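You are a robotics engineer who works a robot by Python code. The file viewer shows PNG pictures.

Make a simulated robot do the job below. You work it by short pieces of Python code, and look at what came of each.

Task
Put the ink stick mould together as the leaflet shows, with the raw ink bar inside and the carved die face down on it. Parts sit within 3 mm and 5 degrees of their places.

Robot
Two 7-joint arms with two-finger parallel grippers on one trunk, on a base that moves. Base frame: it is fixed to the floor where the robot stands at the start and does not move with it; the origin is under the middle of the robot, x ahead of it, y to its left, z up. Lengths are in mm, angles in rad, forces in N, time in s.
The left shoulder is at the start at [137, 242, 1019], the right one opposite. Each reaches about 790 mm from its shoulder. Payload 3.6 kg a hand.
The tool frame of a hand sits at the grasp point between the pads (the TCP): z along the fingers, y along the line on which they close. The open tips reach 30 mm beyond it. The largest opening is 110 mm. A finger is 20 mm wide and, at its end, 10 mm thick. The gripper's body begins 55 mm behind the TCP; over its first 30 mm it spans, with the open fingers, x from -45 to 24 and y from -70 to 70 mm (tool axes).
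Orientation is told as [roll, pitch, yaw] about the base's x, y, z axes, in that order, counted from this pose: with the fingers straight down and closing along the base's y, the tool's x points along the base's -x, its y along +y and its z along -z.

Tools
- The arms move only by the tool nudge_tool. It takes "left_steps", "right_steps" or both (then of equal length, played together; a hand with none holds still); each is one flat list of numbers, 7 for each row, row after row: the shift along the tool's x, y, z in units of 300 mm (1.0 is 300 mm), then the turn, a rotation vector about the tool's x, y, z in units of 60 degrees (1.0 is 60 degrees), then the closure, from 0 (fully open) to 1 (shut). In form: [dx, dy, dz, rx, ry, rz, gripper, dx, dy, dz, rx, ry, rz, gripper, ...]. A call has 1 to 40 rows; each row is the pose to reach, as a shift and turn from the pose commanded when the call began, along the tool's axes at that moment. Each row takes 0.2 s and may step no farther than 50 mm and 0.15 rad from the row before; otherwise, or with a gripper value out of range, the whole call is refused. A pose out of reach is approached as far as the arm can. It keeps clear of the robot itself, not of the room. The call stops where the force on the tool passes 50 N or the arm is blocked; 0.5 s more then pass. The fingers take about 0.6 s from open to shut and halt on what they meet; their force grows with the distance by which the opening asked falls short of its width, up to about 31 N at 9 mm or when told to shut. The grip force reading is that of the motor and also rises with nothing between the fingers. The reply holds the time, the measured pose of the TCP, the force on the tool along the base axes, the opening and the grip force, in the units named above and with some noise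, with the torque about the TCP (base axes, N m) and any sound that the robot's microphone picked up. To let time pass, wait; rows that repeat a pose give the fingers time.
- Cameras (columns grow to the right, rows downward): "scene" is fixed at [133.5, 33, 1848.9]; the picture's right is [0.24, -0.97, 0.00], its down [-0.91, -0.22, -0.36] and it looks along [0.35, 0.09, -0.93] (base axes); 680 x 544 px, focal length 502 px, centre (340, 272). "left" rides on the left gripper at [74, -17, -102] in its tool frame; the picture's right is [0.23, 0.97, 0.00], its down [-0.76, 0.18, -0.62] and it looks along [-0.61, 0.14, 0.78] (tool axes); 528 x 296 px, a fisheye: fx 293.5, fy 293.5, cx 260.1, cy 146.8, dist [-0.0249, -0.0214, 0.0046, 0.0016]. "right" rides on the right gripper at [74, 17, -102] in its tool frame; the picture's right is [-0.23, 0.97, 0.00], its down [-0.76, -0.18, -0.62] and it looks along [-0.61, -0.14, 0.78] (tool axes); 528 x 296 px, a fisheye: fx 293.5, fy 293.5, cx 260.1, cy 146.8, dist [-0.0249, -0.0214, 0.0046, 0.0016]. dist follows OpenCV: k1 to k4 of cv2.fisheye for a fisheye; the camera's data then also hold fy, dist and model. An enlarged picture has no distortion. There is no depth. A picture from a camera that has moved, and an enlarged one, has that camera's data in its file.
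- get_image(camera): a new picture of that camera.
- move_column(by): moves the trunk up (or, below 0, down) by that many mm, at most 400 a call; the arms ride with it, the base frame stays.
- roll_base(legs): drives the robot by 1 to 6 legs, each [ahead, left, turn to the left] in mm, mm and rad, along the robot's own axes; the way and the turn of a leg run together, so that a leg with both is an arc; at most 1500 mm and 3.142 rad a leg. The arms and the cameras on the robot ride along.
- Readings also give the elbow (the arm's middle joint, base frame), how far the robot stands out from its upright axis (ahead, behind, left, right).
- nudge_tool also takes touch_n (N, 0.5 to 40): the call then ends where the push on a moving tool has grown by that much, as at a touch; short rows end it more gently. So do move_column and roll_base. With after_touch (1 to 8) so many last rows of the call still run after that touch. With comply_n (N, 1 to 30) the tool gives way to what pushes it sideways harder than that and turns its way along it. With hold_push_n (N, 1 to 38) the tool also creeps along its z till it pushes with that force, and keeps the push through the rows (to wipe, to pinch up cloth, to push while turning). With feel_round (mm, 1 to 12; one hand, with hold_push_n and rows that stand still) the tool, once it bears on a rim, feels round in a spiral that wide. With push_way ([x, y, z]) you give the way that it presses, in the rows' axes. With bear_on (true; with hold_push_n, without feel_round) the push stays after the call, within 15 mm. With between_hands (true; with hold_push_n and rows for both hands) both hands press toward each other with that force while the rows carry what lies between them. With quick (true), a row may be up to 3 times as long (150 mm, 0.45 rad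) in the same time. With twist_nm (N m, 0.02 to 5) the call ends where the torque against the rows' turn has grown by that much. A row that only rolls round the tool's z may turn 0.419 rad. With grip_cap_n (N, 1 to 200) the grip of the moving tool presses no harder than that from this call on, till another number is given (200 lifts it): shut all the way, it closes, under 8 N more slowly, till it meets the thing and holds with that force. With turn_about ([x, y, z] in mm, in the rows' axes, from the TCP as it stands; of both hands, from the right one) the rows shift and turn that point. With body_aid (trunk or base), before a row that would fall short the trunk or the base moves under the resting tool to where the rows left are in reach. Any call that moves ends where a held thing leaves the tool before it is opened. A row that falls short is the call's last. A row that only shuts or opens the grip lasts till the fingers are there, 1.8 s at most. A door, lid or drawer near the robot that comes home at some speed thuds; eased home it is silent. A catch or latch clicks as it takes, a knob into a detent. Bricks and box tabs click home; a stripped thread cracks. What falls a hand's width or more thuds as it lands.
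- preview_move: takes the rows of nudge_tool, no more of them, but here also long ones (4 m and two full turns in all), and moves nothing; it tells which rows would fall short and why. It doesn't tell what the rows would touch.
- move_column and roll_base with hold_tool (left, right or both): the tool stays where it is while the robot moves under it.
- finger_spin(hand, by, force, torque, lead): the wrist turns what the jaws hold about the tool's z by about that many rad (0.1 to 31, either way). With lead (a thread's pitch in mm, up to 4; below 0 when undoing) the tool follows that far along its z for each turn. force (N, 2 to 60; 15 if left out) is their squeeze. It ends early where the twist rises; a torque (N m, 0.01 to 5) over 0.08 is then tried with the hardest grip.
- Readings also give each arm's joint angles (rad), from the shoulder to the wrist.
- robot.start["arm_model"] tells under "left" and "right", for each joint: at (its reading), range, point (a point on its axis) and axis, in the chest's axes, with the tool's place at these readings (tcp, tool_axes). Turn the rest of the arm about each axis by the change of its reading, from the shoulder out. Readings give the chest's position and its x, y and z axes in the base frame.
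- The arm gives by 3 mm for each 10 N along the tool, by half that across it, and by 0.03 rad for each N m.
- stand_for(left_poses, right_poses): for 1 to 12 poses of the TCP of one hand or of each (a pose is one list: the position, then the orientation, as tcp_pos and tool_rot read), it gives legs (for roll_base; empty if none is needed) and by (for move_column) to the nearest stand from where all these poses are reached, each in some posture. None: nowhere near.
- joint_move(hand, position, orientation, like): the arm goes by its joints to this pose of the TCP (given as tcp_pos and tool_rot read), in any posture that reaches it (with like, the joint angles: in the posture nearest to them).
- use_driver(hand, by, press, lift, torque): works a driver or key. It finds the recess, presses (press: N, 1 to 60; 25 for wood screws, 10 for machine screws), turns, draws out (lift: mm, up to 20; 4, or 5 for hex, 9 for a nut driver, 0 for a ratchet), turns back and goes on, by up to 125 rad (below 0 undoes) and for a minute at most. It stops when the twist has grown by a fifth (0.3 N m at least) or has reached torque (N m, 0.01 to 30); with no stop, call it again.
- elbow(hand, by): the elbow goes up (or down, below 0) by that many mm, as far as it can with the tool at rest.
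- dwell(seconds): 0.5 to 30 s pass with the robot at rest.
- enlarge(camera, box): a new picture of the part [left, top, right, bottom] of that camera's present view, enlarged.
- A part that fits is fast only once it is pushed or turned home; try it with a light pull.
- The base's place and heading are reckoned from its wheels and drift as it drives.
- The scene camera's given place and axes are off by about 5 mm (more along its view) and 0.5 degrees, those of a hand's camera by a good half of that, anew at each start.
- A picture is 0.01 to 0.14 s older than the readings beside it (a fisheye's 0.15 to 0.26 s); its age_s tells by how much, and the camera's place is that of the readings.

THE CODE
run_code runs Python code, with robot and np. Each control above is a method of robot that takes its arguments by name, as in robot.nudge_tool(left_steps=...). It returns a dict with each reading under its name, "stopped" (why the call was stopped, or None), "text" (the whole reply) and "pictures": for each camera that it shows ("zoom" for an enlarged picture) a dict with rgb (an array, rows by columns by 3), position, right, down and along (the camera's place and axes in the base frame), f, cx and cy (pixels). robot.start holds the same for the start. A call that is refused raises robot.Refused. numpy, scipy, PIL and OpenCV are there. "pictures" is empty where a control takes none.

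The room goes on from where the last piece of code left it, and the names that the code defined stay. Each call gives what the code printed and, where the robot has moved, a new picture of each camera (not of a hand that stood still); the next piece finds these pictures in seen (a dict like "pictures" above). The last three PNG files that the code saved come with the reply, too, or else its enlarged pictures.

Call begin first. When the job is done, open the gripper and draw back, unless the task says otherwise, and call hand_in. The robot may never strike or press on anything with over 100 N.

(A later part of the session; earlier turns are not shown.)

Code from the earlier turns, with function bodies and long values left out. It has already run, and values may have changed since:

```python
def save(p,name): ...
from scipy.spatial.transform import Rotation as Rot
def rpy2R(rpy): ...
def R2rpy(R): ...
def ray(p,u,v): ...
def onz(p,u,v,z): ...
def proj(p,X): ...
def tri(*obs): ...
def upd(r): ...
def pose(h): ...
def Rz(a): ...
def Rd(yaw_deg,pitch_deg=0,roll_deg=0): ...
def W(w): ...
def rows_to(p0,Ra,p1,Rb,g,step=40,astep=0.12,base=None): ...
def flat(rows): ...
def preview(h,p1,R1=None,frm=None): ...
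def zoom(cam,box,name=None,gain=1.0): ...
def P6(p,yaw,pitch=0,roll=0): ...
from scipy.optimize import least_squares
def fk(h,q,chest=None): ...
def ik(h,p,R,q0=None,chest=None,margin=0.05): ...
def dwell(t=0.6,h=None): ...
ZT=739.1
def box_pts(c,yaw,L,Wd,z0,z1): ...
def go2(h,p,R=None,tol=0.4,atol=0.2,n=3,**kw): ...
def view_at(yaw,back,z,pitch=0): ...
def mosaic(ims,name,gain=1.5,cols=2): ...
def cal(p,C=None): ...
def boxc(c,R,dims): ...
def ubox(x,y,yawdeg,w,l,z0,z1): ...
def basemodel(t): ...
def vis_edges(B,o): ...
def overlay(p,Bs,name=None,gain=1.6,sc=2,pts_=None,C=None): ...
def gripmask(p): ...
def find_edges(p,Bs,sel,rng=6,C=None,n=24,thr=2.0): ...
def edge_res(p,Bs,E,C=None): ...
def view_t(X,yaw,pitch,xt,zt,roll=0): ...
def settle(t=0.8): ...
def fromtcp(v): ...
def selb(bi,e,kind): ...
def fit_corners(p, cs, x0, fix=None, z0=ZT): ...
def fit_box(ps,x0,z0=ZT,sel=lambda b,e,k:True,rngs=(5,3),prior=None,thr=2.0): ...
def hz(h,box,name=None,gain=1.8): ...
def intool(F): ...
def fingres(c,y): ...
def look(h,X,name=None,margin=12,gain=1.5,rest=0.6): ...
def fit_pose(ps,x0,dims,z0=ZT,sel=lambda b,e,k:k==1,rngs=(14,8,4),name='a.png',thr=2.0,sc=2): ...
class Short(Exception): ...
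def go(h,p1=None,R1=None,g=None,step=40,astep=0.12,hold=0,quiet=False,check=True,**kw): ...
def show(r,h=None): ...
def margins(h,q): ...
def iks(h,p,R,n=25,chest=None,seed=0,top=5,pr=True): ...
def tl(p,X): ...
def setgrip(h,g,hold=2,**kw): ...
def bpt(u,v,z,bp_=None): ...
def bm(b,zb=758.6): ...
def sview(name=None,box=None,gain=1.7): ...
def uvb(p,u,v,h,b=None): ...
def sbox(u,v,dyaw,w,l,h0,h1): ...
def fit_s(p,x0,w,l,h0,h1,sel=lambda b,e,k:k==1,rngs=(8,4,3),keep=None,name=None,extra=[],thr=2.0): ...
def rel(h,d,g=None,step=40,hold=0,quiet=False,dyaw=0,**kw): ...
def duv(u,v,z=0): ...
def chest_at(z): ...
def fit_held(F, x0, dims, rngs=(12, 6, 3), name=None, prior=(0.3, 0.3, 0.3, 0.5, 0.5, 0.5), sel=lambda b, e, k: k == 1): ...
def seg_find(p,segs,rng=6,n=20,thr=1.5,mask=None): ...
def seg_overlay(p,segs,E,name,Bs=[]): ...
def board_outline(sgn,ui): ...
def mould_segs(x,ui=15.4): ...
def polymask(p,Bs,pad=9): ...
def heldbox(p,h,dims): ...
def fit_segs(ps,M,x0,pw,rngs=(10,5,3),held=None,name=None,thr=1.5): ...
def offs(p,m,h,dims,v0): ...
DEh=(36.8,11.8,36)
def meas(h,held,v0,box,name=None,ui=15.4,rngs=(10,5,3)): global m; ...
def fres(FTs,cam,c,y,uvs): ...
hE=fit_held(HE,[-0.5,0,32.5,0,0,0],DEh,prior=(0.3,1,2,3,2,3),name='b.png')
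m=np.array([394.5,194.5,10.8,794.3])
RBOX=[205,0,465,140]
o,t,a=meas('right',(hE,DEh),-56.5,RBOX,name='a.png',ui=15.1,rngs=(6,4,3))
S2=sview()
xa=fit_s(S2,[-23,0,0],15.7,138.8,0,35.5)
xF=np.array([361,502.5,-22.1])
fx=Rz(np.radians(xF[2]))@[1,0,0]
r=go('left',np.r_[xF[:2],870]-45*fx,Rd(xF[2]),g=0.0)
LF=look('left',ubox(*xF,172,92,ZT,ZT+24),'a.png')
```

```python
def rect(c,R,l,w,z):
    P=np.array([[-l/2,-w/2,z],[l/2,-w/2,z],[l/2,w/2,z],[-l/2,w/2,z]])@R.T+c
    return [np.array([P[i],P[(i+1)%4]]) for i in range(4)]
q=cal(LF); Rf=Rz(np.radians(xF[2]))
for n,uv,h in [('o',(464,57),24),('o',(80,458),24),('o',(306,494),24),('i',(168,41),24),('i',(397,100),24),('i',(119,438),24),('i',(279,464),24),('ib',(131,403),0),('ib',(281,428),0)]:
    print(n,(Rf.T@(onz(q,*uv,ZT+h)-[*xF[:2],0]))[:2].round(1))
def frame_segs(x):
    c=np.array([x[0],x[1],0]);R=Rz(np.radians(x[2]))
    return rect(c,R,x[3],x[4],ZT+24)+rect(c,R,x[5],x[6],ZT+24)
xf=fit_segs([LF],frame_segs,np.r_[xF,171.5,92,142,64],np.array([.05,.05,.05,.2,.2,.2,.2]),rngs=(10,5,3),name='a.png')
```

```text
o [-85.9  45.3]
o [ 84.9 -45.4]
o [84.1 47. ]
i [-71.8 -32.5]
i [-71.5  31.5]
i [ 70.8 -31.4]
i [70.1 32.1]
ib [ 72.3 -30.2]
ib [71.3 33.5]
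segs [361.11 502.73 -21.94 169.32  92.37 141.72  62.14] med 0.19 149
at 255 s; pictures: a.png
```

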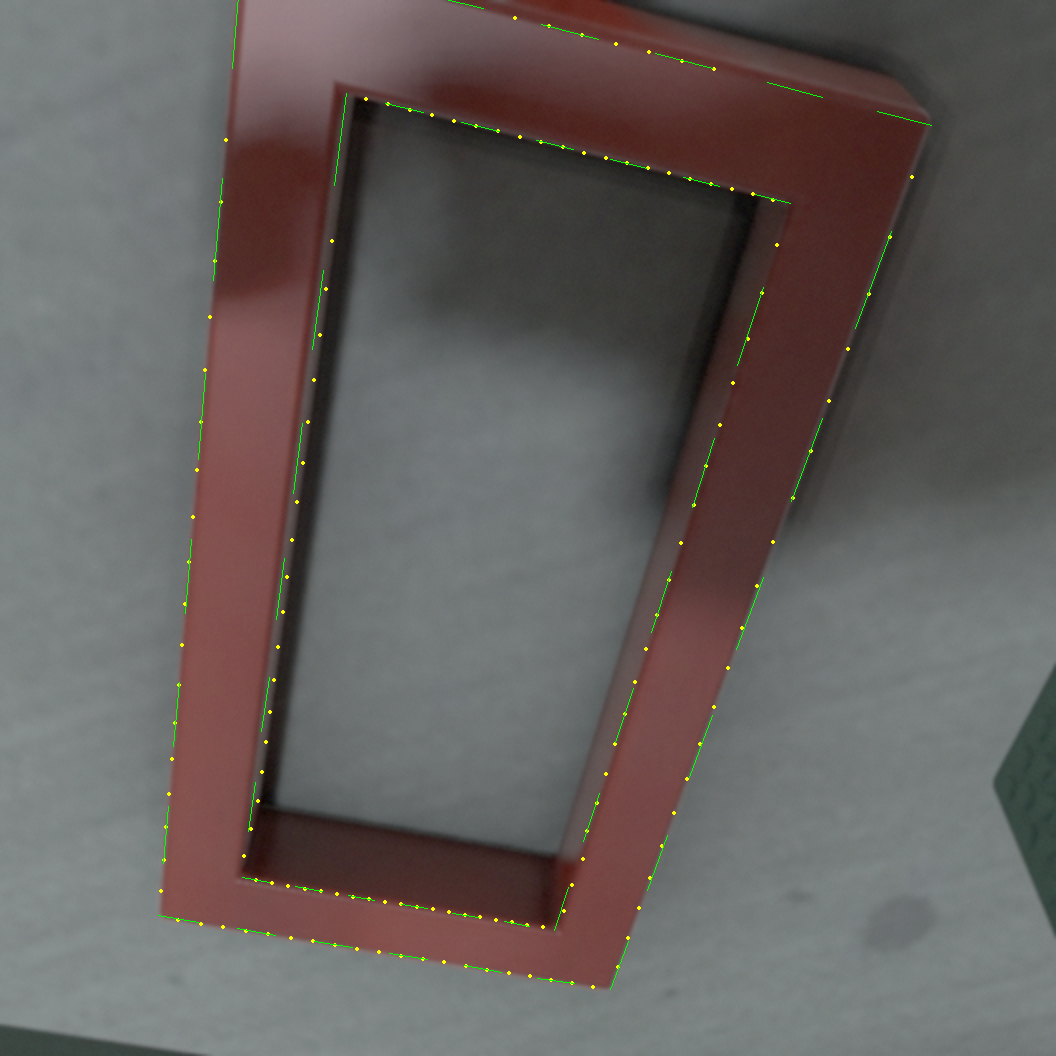

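```python
xF=np.array([360.8,502.8,-21.9])
r=go('left',[*xF[:2],810],Rd(xF[2]),step=20)
LF=look('left',ubox(*xF,172,92,ZT,ZT+24))
xf=fit_segs([LF],lambda x:rect(np.array([x[0],x[1],0]),Rz(np.radians(x[2])),170,92,ZT+23.5),xF,np.array([.3,.3,.3]),rngs=(8,5,3),name='a.png'); print(tl(LF,[*xf[:2],ZT+24]))
```

```text
stop=None | left p=[360.6 503.4 807.1] rot=[ -0.1   0.  -21.9] F=[-0.8, -1.1, 0.3] T=[0.01, -0.04, -0.01] w=109.9 gf=0.0 q=[ 1.3  1.7 -1.5  2.   1.9 -1.4  0.3]
segs [359.44 502.71 -21.75] med 0.21 58
[ 1.806 -1.144 43.598]
at 257 s; pictures: scene, left, a.png
```

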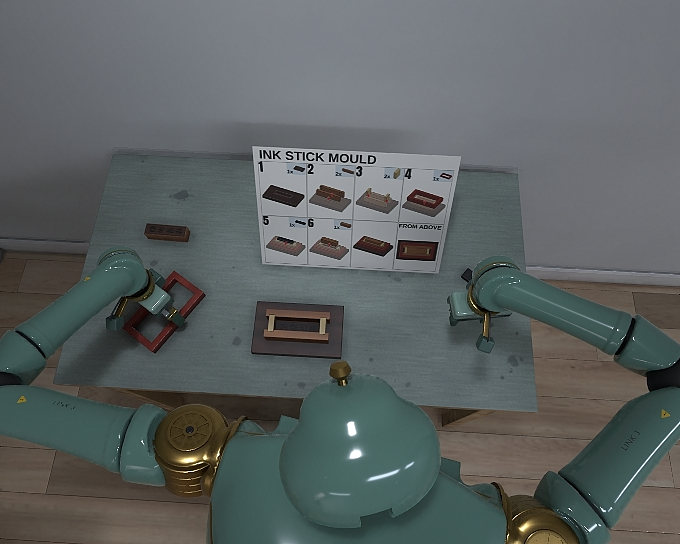

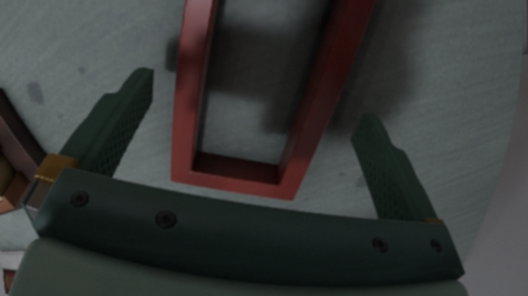

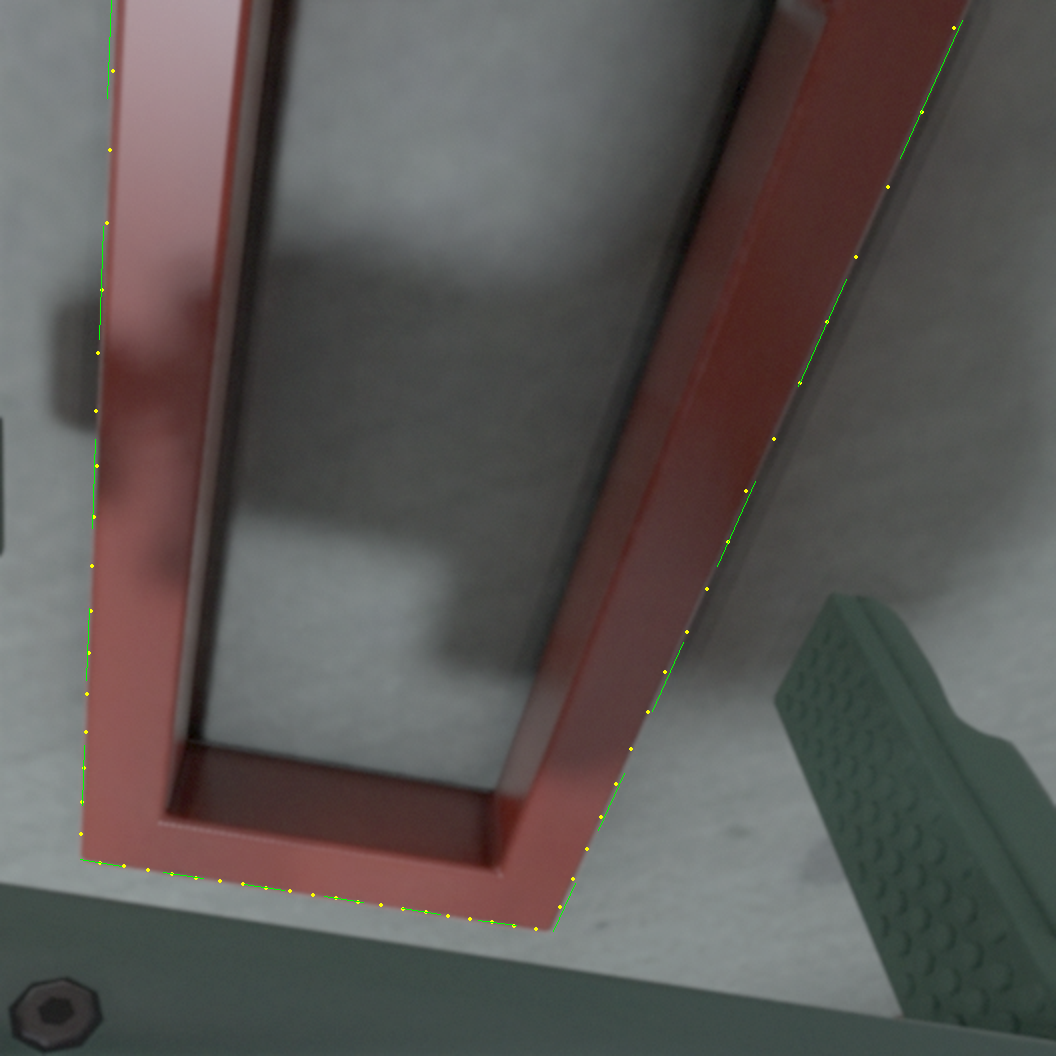

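```python
r=go('left',[360.0,502.5,775],Rd(-21.8),step=6,touch_n=5)
r=setgrip('left',W(100)); r=setgrip('left',1.0,grip_cap_n=28)
r=rel('left',[0,0,12],step=4); r=rel('left',[0,0,75],step=20); settle()
HF=fromtcp(hz('left',[130,0,430,110],'a.png')); HF2=fromtcp(hz('left',[150,20,380,230],'b.png'))
```

```text
stop=None | left p=[359.4 501.3 774.4] rot=[  0.   -0.1 -21.5] F=[-0.1, -0.3, -0.4] T=[0.0, 0.03, -0.01] w=109.9 gf=0.0 q=[ 1.3  1.7 -1.5  1.9  1.8 -1.3  0.3]
stop=None | left p=[360.4 502.9 776. ] rot=[ -0.1   0.1 -21.5] F=[-0.8, 0.6, 0.1] T=[0.02, 0.02, -0.02] w=99.9 gf=0.0 q=[ 1.3  1.7 -1.5  1.9  1.8 -1.3  0.3]
stop=None | left p=[360.  503.  775.6] rot=[ -0.1   0.1 -21.5] F=[0.4, -0.1, -0.1] T=[0.05, 0.01, 0.0] w=92.4 gf=30.8 q=[ 1.3  1.7 -1.5  1.9  1.8 -1.3  0.3]
stop=None | left p=[359.9 503.  786.9] rot=[ -0.1   0.1 -21.5] F=[1.0, -0.8, -2.0] T=[-0.01, 0.01, -0.03] w=92.4 gf=31.2 q=[ 1.3  1.7 -1.5  2.   1.8 -1.4  0.3]
stop=None | left p=[359.6 504.  864.6] rot=[ -0.1   0.1 -21.5] F=[-0.2, -0.4, -0.6] T=[-0.02, -0.01, -0.03] w=92.4 gf=30.9 q=[ 1.4  1.8 -1.3  2.   2.1 -1.6  0.4]
at 264 s; pictures: scene, left, a.png, b.png
```

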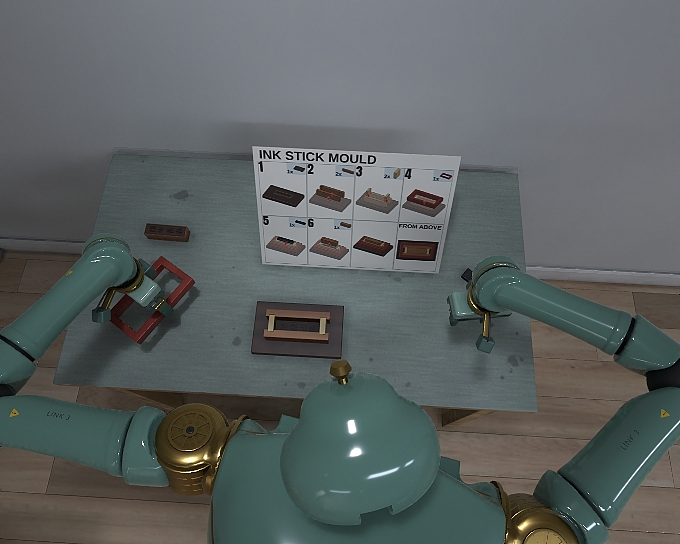

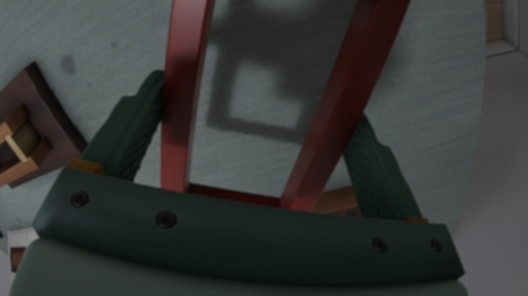

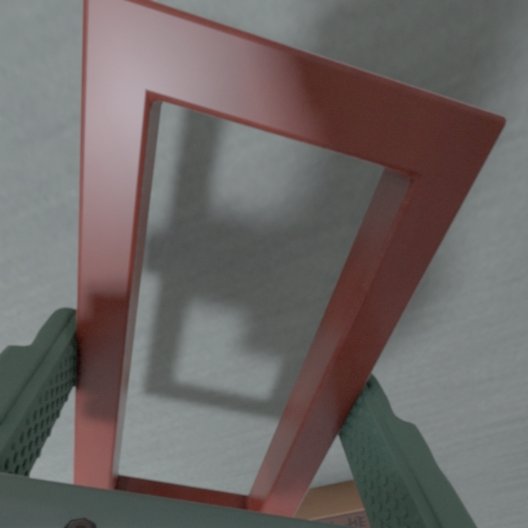

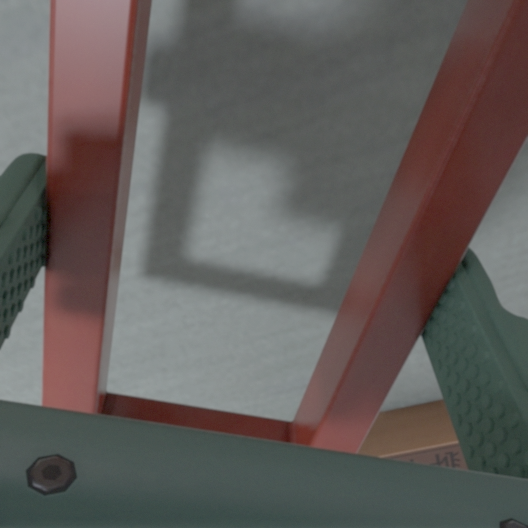

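```python
def frame_in_tool(x):
    c=x[:3];R=Rot.from_rotvec(np.radians(x[3:6])).as_matrix(); L,Wd,l,w,h=x[6:]
    ot=rect(c,R,L,Wd,-h/2); it=rect(c,R,l,w,-h/2); ib=rect(c,R,l,w,h/2)
    return [ot[0],ot[1],ot[2],it[1],ib[0],ib[2],ib[3]]
x0=np.array([1,0,24.5,0,0,0,170.5,92.5,142,64,23.5])
hF=fit_segs([intool(HF),intool(HF2)],frame_in_tool,x0,np.array([.1,.1,.3,.5,.5,.5,2,2,2,1,1]),rngs=(10,5,3),name='a.png')
r=upd(robot.move_column(by=50,hold_tool='both')); show(r,'left')
r=go('left',[385,400,880],Rd(-55),step=25,astep=0.08)
r=go('left',bpt(1.5,-1.5,870),Rd(10.8-90),step=25,astep=0.08)
r=go('left',bpt(1.5,-1.5,842),Rd(10.8-90),step=7,touch_n=4); settle()
G=fromtcp(hz('left',[140,0,420,150],'b.png',gain=2))
S1=sview('c.png',box=[250,292,345,368])
```

```text
segs [ -0.6    0.17  25.25   0.05  -0.18   0.19 169.46  92.58 142.18  62.98  21.11] med 0.07 198
stop=None | left p=[359.1 504.  864.3] rot=[  0.    0.3 -21.6] F=[0.2, 0.2, -1.2] T=[0.01, 0.02, -0.01] w=92.4 gf=31.0 q=[ 1.3  1.7 -1.5  1.9  1.9 -1.5  0.4]
stop=None | left p=[385.2 400.  879.9] rot=[  0.1  -0.1 -54.8] F=[0.0, 0.5, -0.6] T=[0.04, 0.02, 0.01] w=92.4 gf=31.4 q=[ 1.3  1.5 -1.4  2.1  1.9 -1.7  0.2]
stop=None | left p=[394.9 193.2 869.7] rot=[ -0.1   0.  -79.1] F=[-0.2, -0.1, -1.8] T=[-0.03, 0.0, -0.05] w=92.4 gf=30.7 q=[ 1.5  0.9 -1.5  2.2  1.9 -1.9  0.5]
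stop=None | left p=[396.  191.9 841.8] rot=[ -0.1  -0.1 -79.1] F=[0.1, -0.1, -1.3] T=[-0.01, 0.01, -0.03] w=92.4 gf=31.5 q=[ 1.4  0.9 -1.5  2.2  1.8 -1.8  0.5]
at 272 s; pictures: scene, left, a.png, b.png, c.png
```

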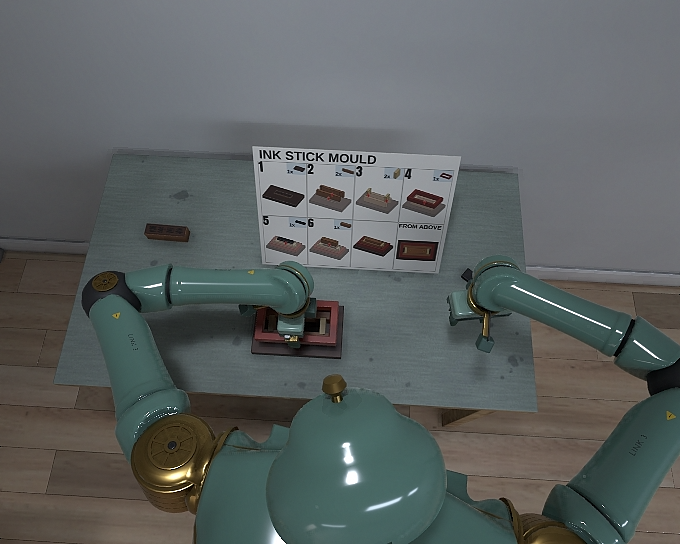

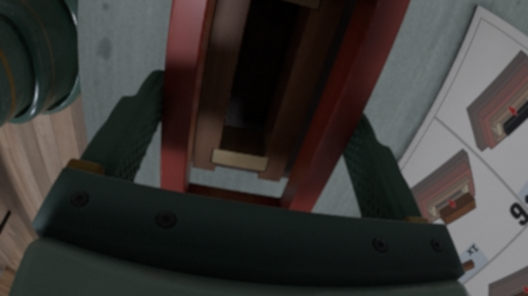

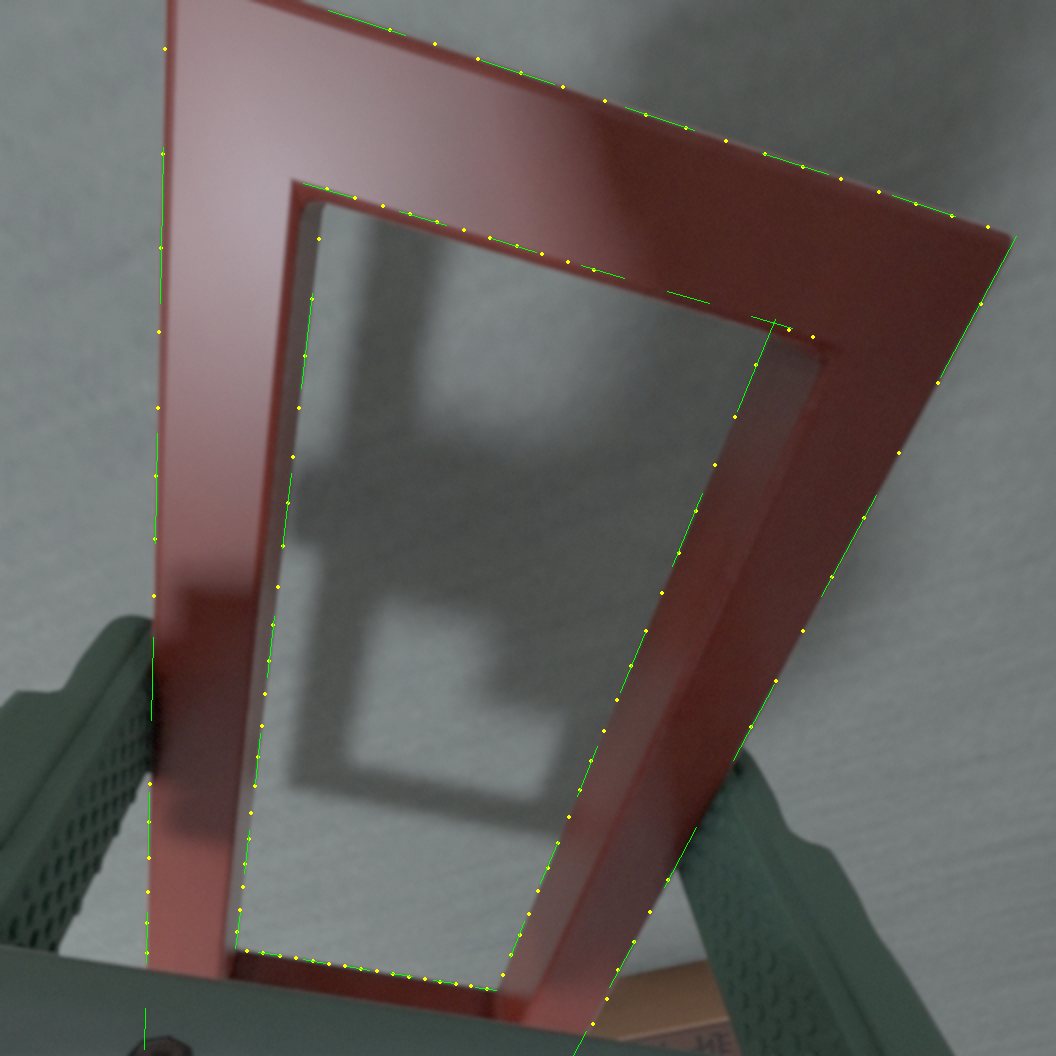

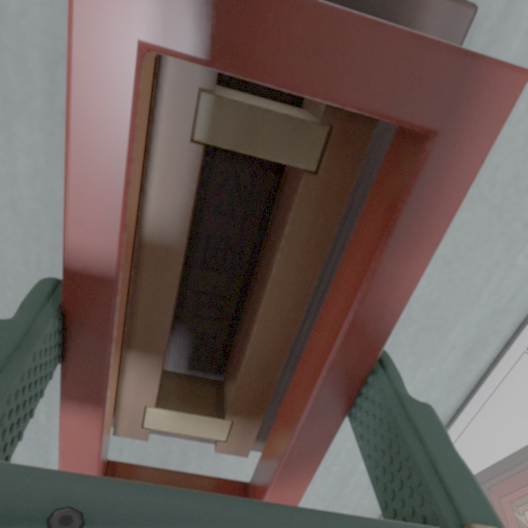

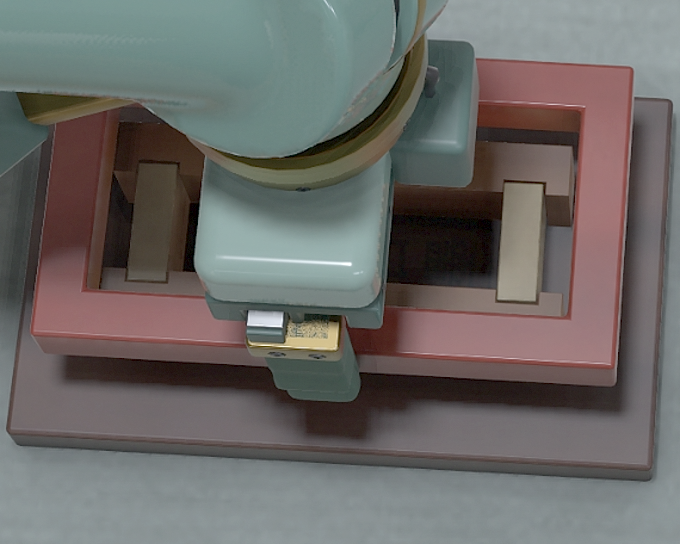

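```python
x0=np.array([-1.1,0.17,24.7,0,0,0.2,171,92.8,141,63,22.2])
hF=fit_segs([intool(HF),intool(HF2)],frame_in_tool,x0,np.array([.1,.1,.3,.5,.5,.5,3,3,3,3,3]),rngs=(2.5,2.5),name='b.png')
def frame_boxes(p):
    R=Rot.from_rotvec(np.radians(hF[3:6])).as_matrix(); out=[]
    for c,d in [((0,39,0),(171,15,24)),((0,-39,0),(171,15,24)),((78,0,0),(15,93,24)),((-78,0,0),(15,93,24))]:
        out.append(boxc(hF[:3]+R@np.array(c),R,d)@p['tool'][1].T+p['tool'][0])
    return out
def mould_segs2(x,ui=15.25):
    R=Rz(np.radians(x[2])); c=np.array([x[0],x[1],x[3]]); out=[]
    for s_ in(-1,1):
        for a,b in [((ui+15.9,-70),(ui+15.9,70)),((ui,-49),(ui,49)),((ui,-70),(ui+15.9,-70)),((ui,70),(ui+15.9,70)),((ui,63.5),(ui,70)),((ui,-63.5),(ui,-70))]:
            out.append(np.array([[s_*a[0],a[1],0],[s_*b[0],b[1],0]])@R.T+c)
    for v in (-56.2,56.2): out+=rect(c+R@[0,v,0],R,36.8,11.9,0)
    return out
def measF(name=None,rngs=(8,4,2.5),box=[140,0,420,150]):
    global m,G
    settle(0.7); G=fromtcp(hz('left',box,None)); G2=dict(G); G2['rgb']=np.clip(255*(G['rgb']/255.)**0.6,0,255)
    x=m.copy(); FB=frame_boxes(G); mk=polymask(G,FB,5)
    for rng in rngs:
        E=seg_find(G2,mould_segs2(x),rng,mask=mk,thr=1.5)
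        s=least_squares(lambda x:np.r_[edge_res(G,mould_segs2(x),E),(x-m)*[.05,.05,.05,.2]],x,loss='cauchy',f_scale=0.6); x=s.x
    m=x
    if name: seg_overlay(G,mould_segs2(x),E,name)
    R=G['tool'][1]@Rot.from_rotvec(np.radians(hF[3:6])).as_matrix(); c=G['tool'][1]@hF[:3]+G['tool'][0]
    P=np.array([s_[0] for s_ in rect(c,R,141,63,12)]); Pm=(P-[m[0],m[1],m[3]])@Rz(np.radians(m[2]))
    d=Pm[1]-Pm[0]; ang=(np.degrees(np.arctan2(d[1],d[0]))+45)%90-45
    print('m',m.round(2),'med',np.median(np.abs(s.fun)).round(2),len(E),'| frame bottom',Pm.mean(0).round(2),'yaw',round(ang,2),'h corners',Pm[:,2].round(1)); return Pm.mean(0),ang
m=np.array([394.5,193.5,10.85,794.3])
o,a=measF('a.png',rngs=(12,8,4,2.5))
```

```text
segs [ -1.26   0.22  25.51   0.1   -0.17   0.18 170.78  92.81 141.45  63.1   21.09] med 0.08 208
m [394.78 192.89  10.93 794.19] med 0.33 135 | frame bottom [ 0.94 -2.3  10.4 ] yaw -0.24 h corners [10.8 10.3 10.  10.5]
at 273 s; pictures: scene, b.png, a.png
```

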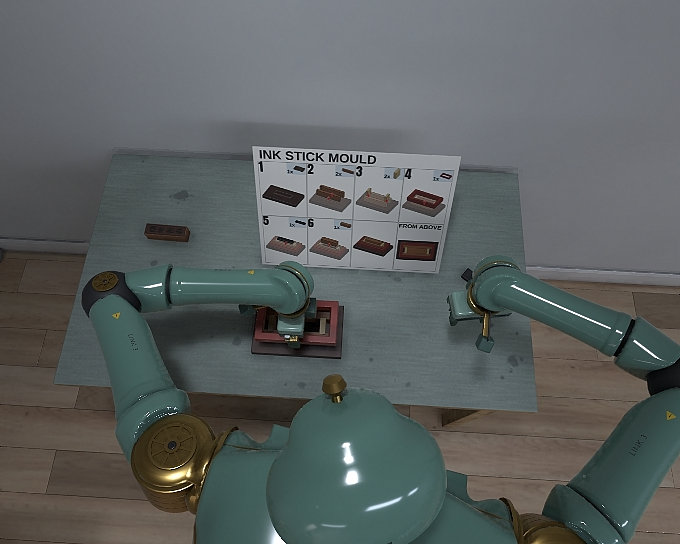

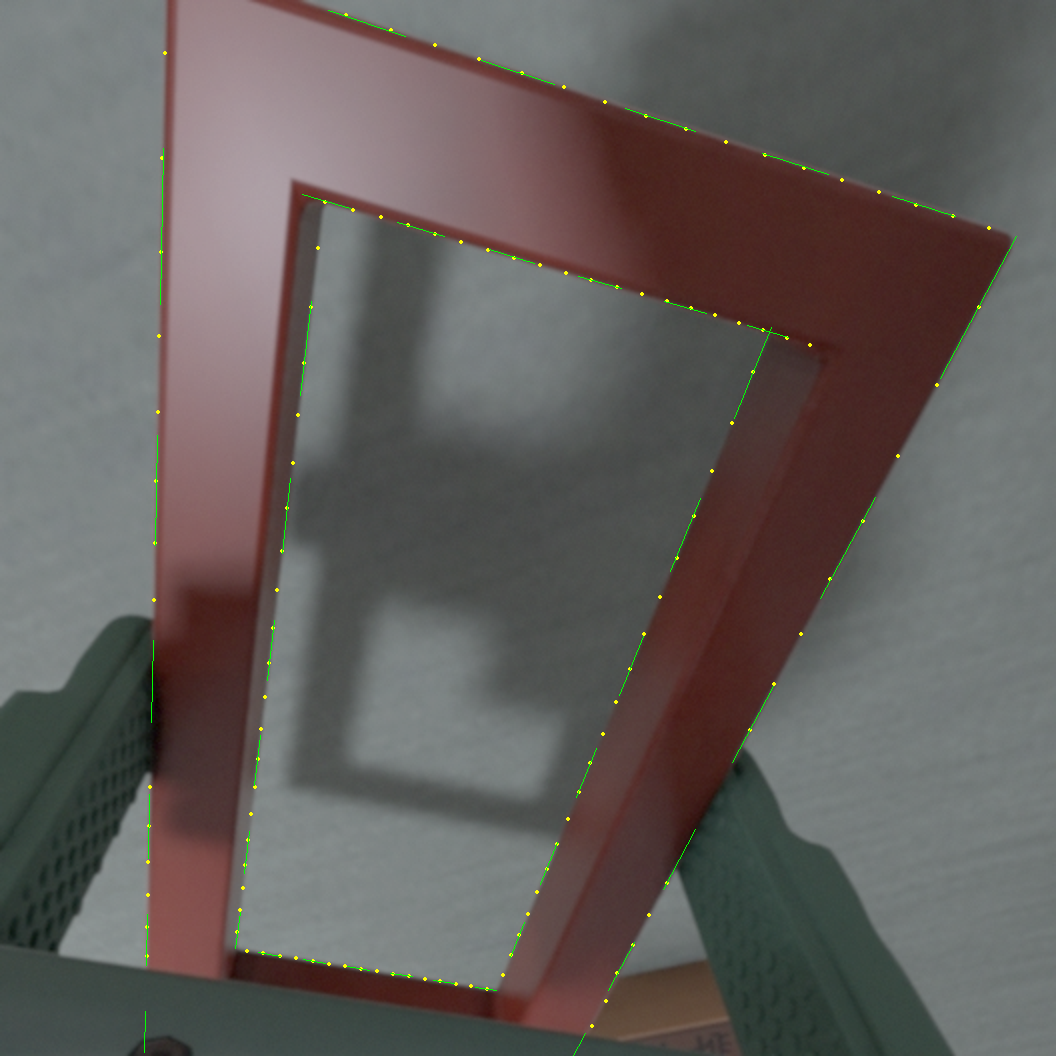

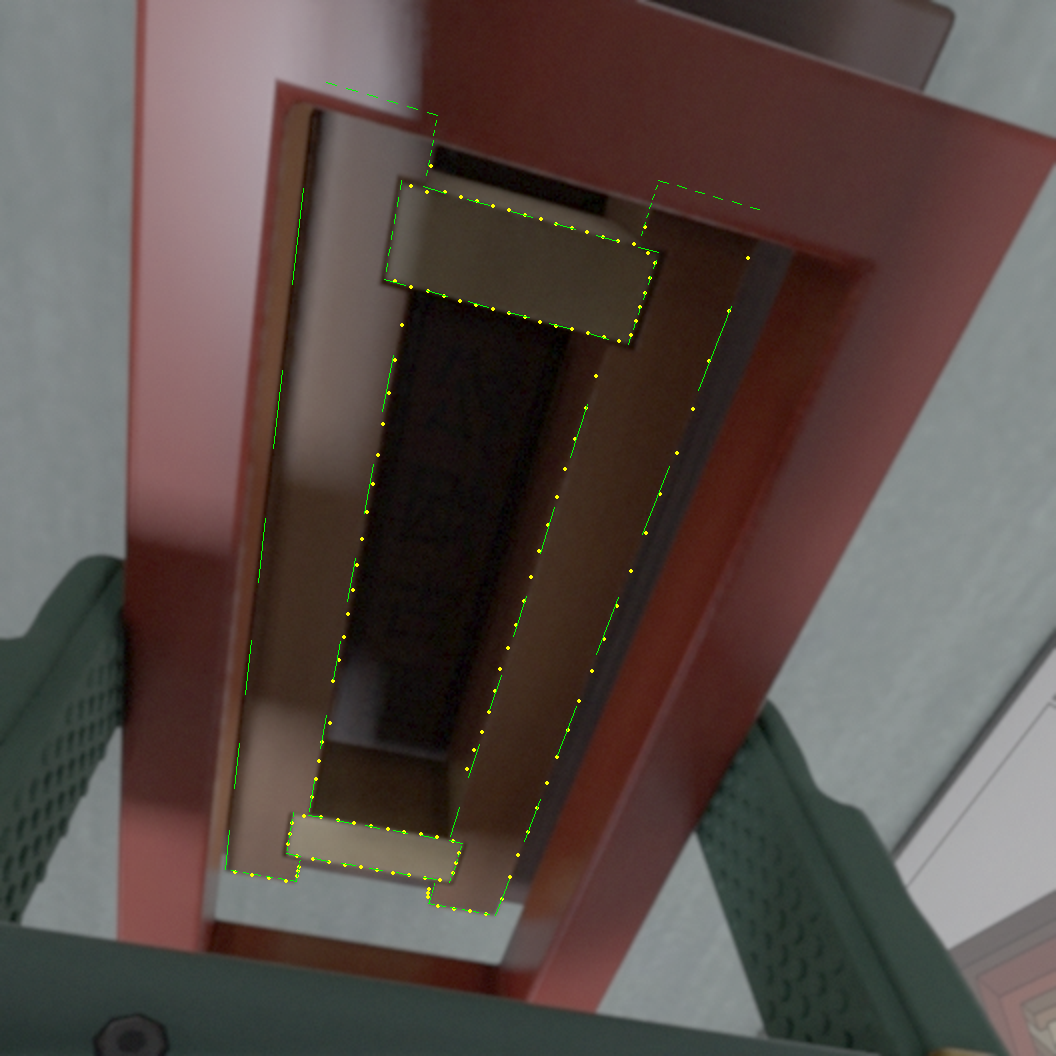

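```python
for hh in (7,4.5,2.5,1.0):
    r=rel('left',duv(-0.9*o[0],-0.9*o[1],min(0,hh-o[2])),step=1.5,hold=1,touch_n=3,dyaw=-0.8*a if abs(a)>0.08 else 0)
    o,a=measF('a.png')
```

```text
stop=None | left p=[392.1 193.8 837.8] rot=[ -0.2  -0.1 -79.1] F=[0.0, 0.4, -1.4] T=[-0.04, 0.0, 0.01] w=92.4 gf=31.0 q=[ 1.4  0.9 -1.5  2.2  1.8 -1.8  0.5]
m [392.54 193.04  10.84 793.34] med 0.35 148 | frame bottom [-0.12 -0.62  6.95] yaw -0.15 h corners [7.4 6.8 6.5 7.1]
stop=None | left p=[392.1 194.1 835.9] rot=[ -0.2  -0.1 -79.1] F=[0.3, 0.8, -0.9] T=[0.04, -0.01, -0.02] w=92.4 gf=31.3 q=[ 1.4  0.9 -1.5  2.2  1.8 -1.8  0.5]
m [392.49 192.67  10.85 793.42] med 0.37 133 | frame bottom [-0.1   0.27  4.97] yaw -0.16 h corners [5.4 4.8 4.5 5.1]
stop=None | left p=[392.4 194.5 833.5] rot=[ -0.2  -0.1 -79.1] F=[-0.8, -0.1, -1.2] T=[-0.01, 0.01, 0.02] w=92.4 gf=30.9 q=[ 1.4  0.9 -1.5  2.2  1.8 -1.8  0.5]
m [392.6  193.08  10.83 794.  ] med 0.43 132 | frame bottom [0.16 0.1  2.  ] yaw -0.13 h corners [2.4 1.9 1.6 2.1]
stop=None | left p=[392.8 194.  832.7] rot=[  0.2   0.  -78.8] F=[-0.3, -0.6, -2.2] T=[0.01, -0.01, 0.01] w=92.4 gf=31.4 q=[ 1.4  0.9 -1.5  2.2  1.8 -1.8  0.5]
m [393.11 192.7   10.84 794.17] med 0.46 122 | frame bottom [ 0.08 -0.02  1.03] yaw 0.19 h corners [1.2 0.8 0.9 1.3]
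at 279 s; pictures: scene, left, a.png
```

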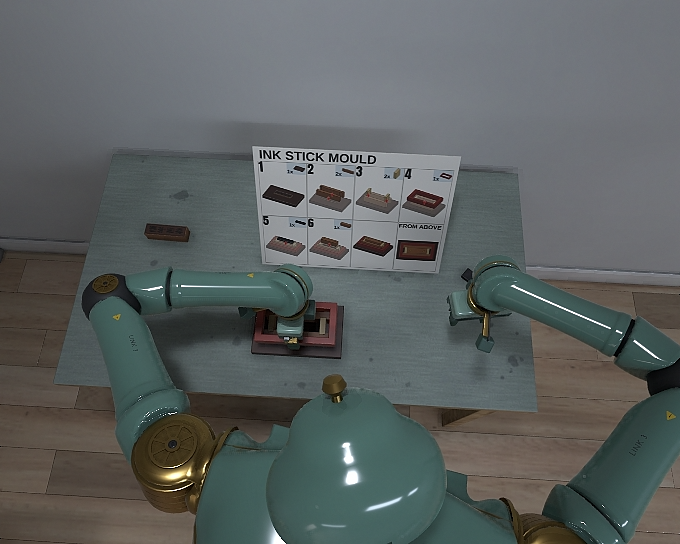

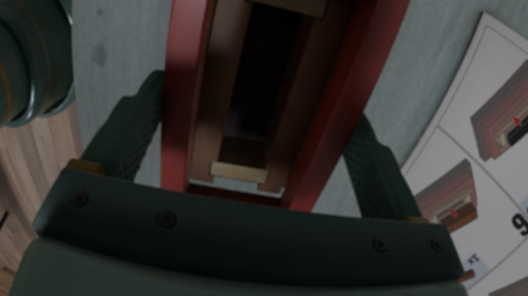

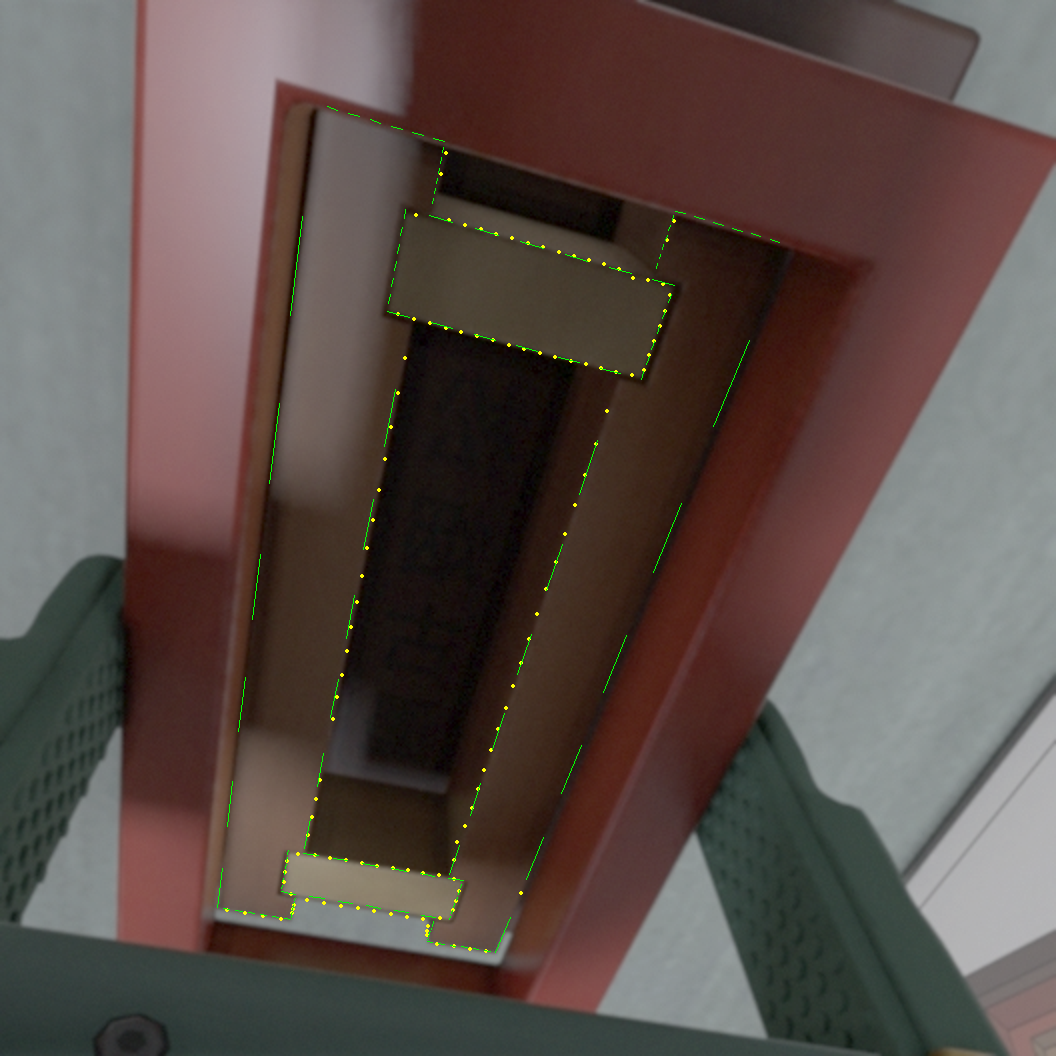

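```python
r=rel('left',[0,0,-6],step=0.7,touch_n=3,dyaw=-0.1); dwell(0.6,'left')
o,a=measF('a.png')
```

```text
stop=None | left p=[393.4 193.8 826. ] rot=[  0.2   0.  -78.8] F=[0.0, 0.0, -2.3] T=[-0.01, 0.01, -0.02] w=92.4 gf=30.9 q=[ 1.3  0.9 -1.5  2.2  1.7 -1.8  0.5]
stop=None | left p=[393.4 193.8 826. ] rot=[  0.2   0.  -78.8] F=[0.4, 0.3, -1.4] T=[0.0, -0.01, -0.01] w=92.4 gf=31.3 q=[ 1.3  0.9 -1.5  2.2  1.7 -1.8  0.5]
m [393.7  193.03  10.9  793.73] med 0.52 112 | frame bottom [ 0.23 -0.39 -5.23] yaw 0.13 h corners [-5.1 -5.5 -5.4 -5. ]
at 282 s; pictures: scene, left, a.png
```

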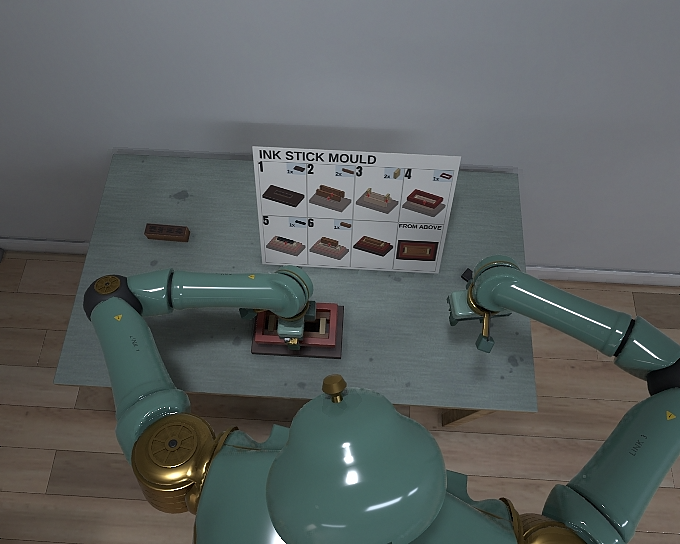

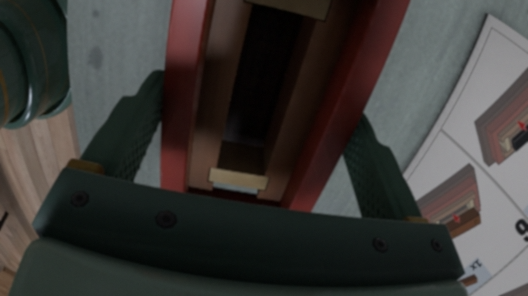

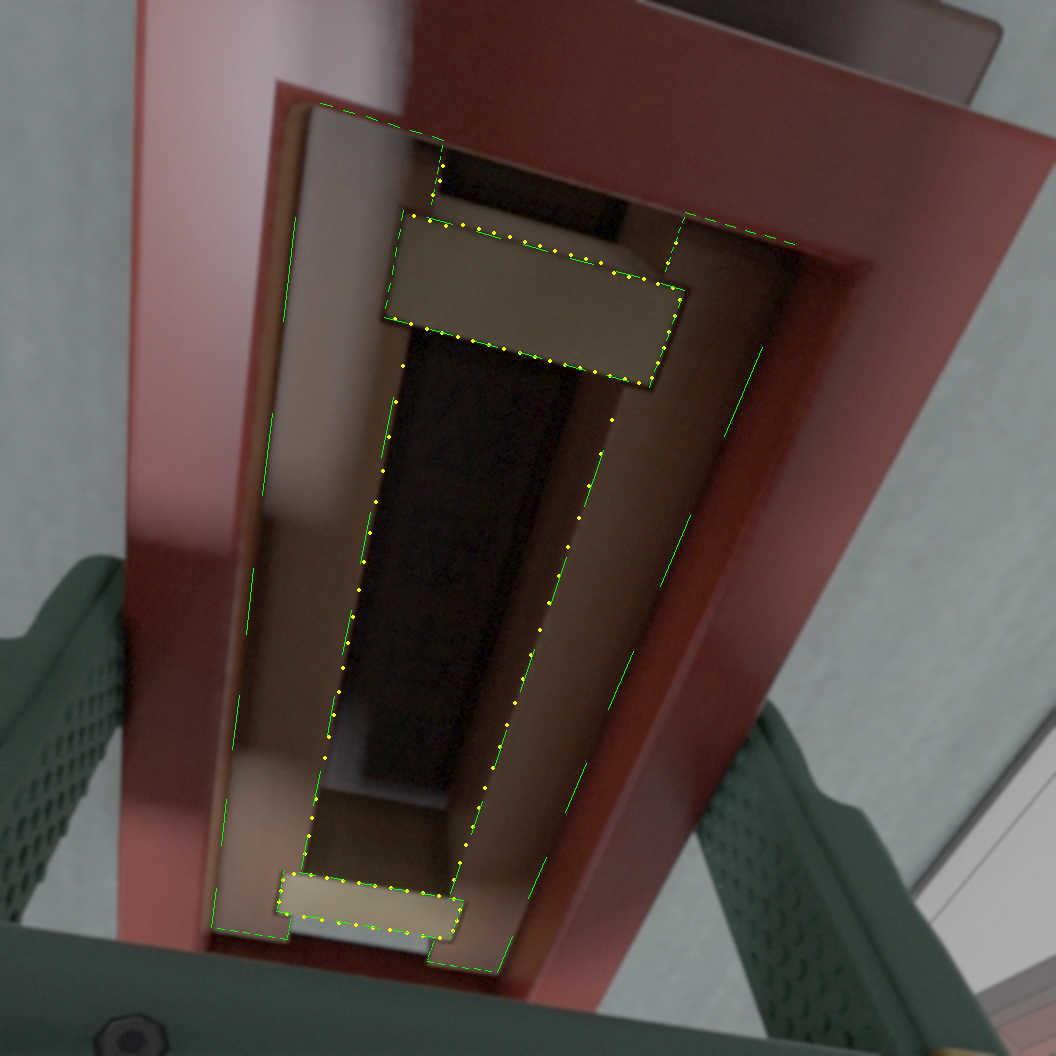

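```python
for dz in (9,9,8):
    r=rel('left',duv(-0.8*o[0],-0.8*o[1],-dz),step=1.0,touch_n=3.5)
    o,a=measF(None,rngs=(6,4,2.5))
    if r['stopped']: break
if not r['stopped']:
    r=rel('left',duv(-0.5*o[0],-0.5*o[1],-9),step=0.7,touch_n=3.5)
dwell(0.6,'left'); o,a=measF('a.png',rngs=(6,4,2.5))
```

```text
stop=None | left p=[393.2 195.7 817.2] rot=[  0.2   0.  -78.8] F=[0.1, -0.2, -1.6] T=[0.01, 0.02, 0.0] w=92.4 gf=30.9 q=[ 1.3  0.9 -1.6  2.2  1.7 -1.8  0.5]
m [394.42 193.8   11.09 793.27] med 0.54 123 | frame bottom [ -0.73   0.55 -13.38] yaw -0.05 h corners [-13.2 -13.7 -13.5 -13.1]
stop=None | left p=[392.9 194.3 808.8] rot=[  0.2   0.  -78.8] F=[0.0, 0.0, -0.7] T=[0.01, 0.03, -0.02] w=92.4 gf=31.3 q=[ 1.3  0.9 -1.6  2.1  1.7 -1.7  0.5]
m [393.58 193.3   10.94 790.3 ] med 0.24 91 | frame bottom [ -0.22  -0.16 -19.01] yaw 0.1 h corners [-18.9 -19.3 -19.1 -18.7]
stop=None | left p=[393.6 195.2 800.7] rot=[  0.2   0.  -78.8] F=[0.2, 0.3, -1.6] T=[-0.01, 0.01, 0.02] w=92.4 gf=31.0 q=[ 1.3  0.9 -1.6  2.1  1.7 -1.7  0.4]
m [393.55 193.65  10.91 792.45] med 0.42 82 | frame bottom [  0.68   0.12 -29.05] yaw 0.12 h corners [-28.9 -29.3 -29.2 -28.8]
stop=stopped in row 10 (left hand): the force on the tool changed by as much as was asked; the  | left p=[391.7 193.9 796.5] rot=[  0.2   0.  -78.8] F=[0.4, -0.5, -1.3] T=[-0.01, -0.02, -0.02] w=92.4 gf=31.2 q=[ 1.3  0.9 -1.6  2.1  1.6 -1.7  0.4]
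stop=None | left p=[391.7 193.9 796.4] rot=[  0.1   0.  -78.8] F=[0.4, -0.3, -0.9] T=[0.02, -0.03, 0.04] w=92.4 gf=31.2 q=[ 1.3  0.9 -1.6  2.1  1.6 -1.7  0.4]
m [392.61 193.27  11.06 796.27] med 0.26 75 | frame bottom [ -0.51  -0.48 -37.37] yaw -0.03 h corners [-37.2 -37.7 -37.5 -37.1]
at 295 s; pictures: scene, left, a.png
```

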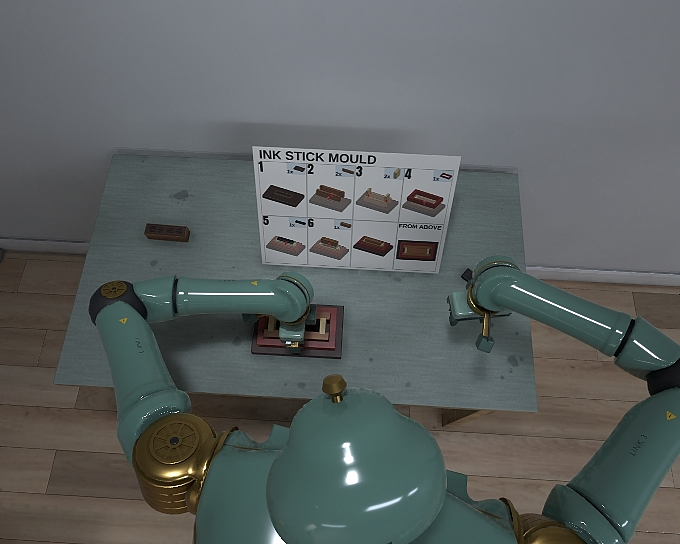

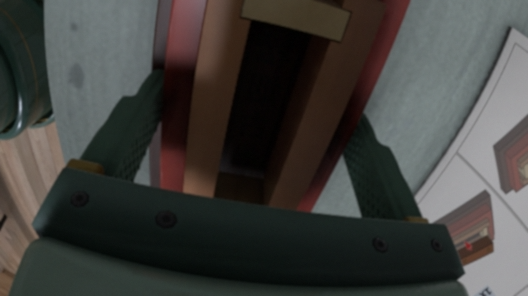

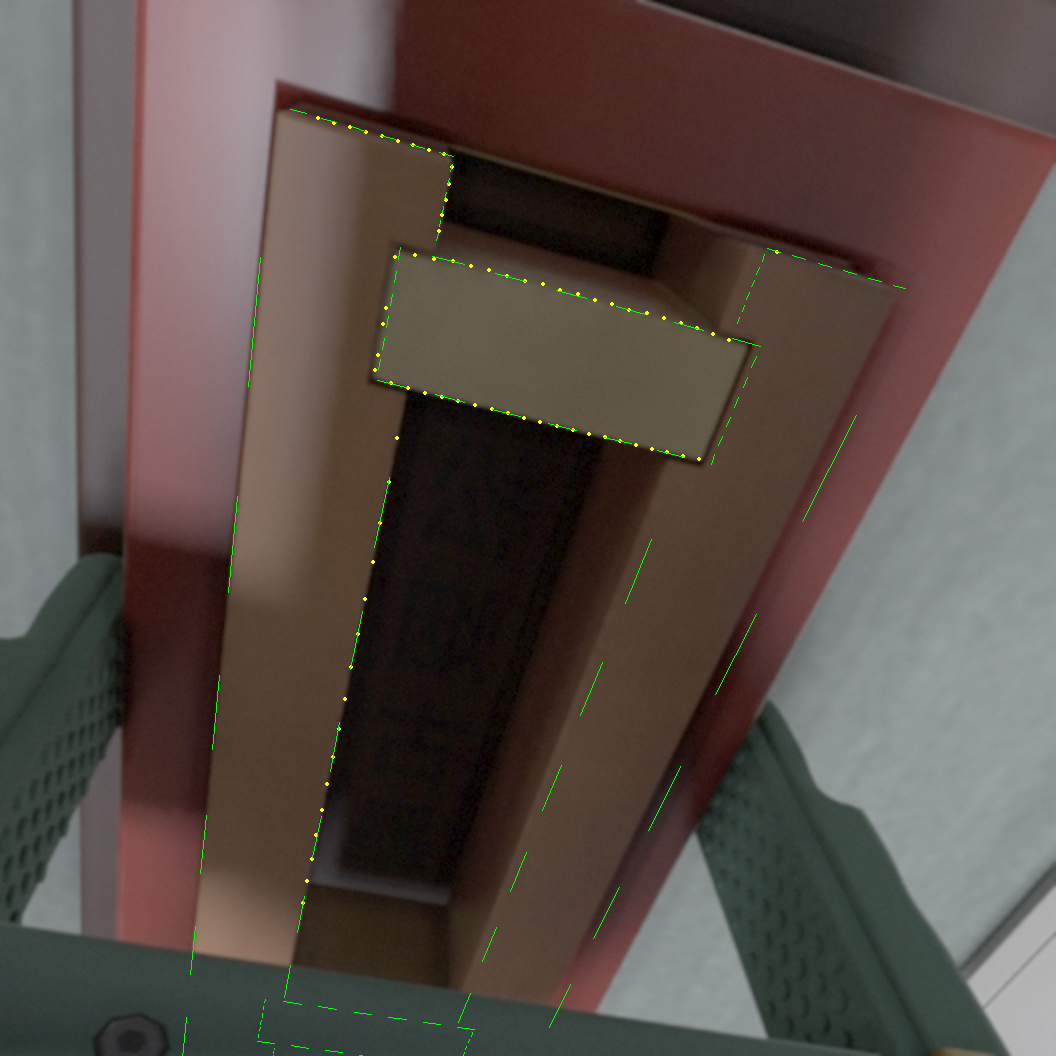

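```python
r=rel('left',[0,0,-1.5],step=0.7,hold=3)
r=setgrip('left',0.0,hold=3)
r=rel('left',[0,0,40],step=10); r=rel('left',[0,0,50])
r=go('left',[440,480,890],Rd(-60)); settle()
S2=sview('b.png',box=[250,292,345,368]); S3=sview()
xa=fit_s(S3,[-23,0,0],15.7,138.8,0,35.5,sel=lambda b,e,k:e[0]>=4,rngs=(4,3)); xb=fit_s(S3,[23.3,0,0],15.7,138.8,0,35.5,sel=lambda b,e,k:e[0]>=4,rngs=(4,3))
xfr=fit_s(S2,[0.3,0,0],92,169.3,0,21.7,name='a.png',rngs=(5,3),extra=[sbox(*xa,15.7,138.8,21.7,35.5),sbox(*xb,15.7,138.8,21.7,35.5)])
```

```text
stop=None | left p=[391.3 193.7 796.2] rot=[  0.1   0.  -78.8] F=[-0.3, 0.5, 2.7] T=[-0.24, 0.16, -0.03] w=92.4 gf=30.7 q=[ 1.3  0.9 -1.6  2.1  1.6 -1.7  0.4]
stop=None | left p=[392.7 193.5 794.8] rot=[  0.1   0.  -78.8] F=[0.4, -0.1, -0.3] T=[-0.01, 0.02, 0.01] w=110.2 gf=0.0 q=[ 1.3  0.9 -1.6  2.1  1.6 -1.7  0.4]
stop=None | left p=[393.6 193.6 834.8] rot=[  0.2  -0.1 -78.7] F=[0.4, 0.6, 0.6] T=[0.01, -0.01, -0.01] w=110.2 gf=0.0 q=[ 1.4  0.9 -1.5  2.2  1.8 -1.8  0.5]
stop=None | left p=[393.  193.9 882. ] rot=[  0.1  -0.1 -78.7] F=[-1.0, -0.1, 0.1] T=[0.02, 0.01, 0.04] w=110.2 gf=0.1 q=[ 1.5  0.9 -1.5  2.2  1.9 -1.9  0.6]
stop=None | left p=[439.5 479.3 894.1] rot=[ -0.1   0.1 -60.3] F=[0.4, -0.1, -0.3] T=[0.01, 0.02, -0.01] w=110.2 gf=0.1 q=[ 1.4  1.4 -1.4  1.7  2.  -1.7 -0.2]
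scene fit u,v,yaw [-22.16  -0.24   0.17] med 0.13 118
scene fit u,v,yaw [22.87 -0.13  0.18] med 0.3 118
scene fit u,v,yaw [ 0.45 -0.78  0.28] med 0.25 226
at 303 s; pictures: scene, left, b.png, a.png
```

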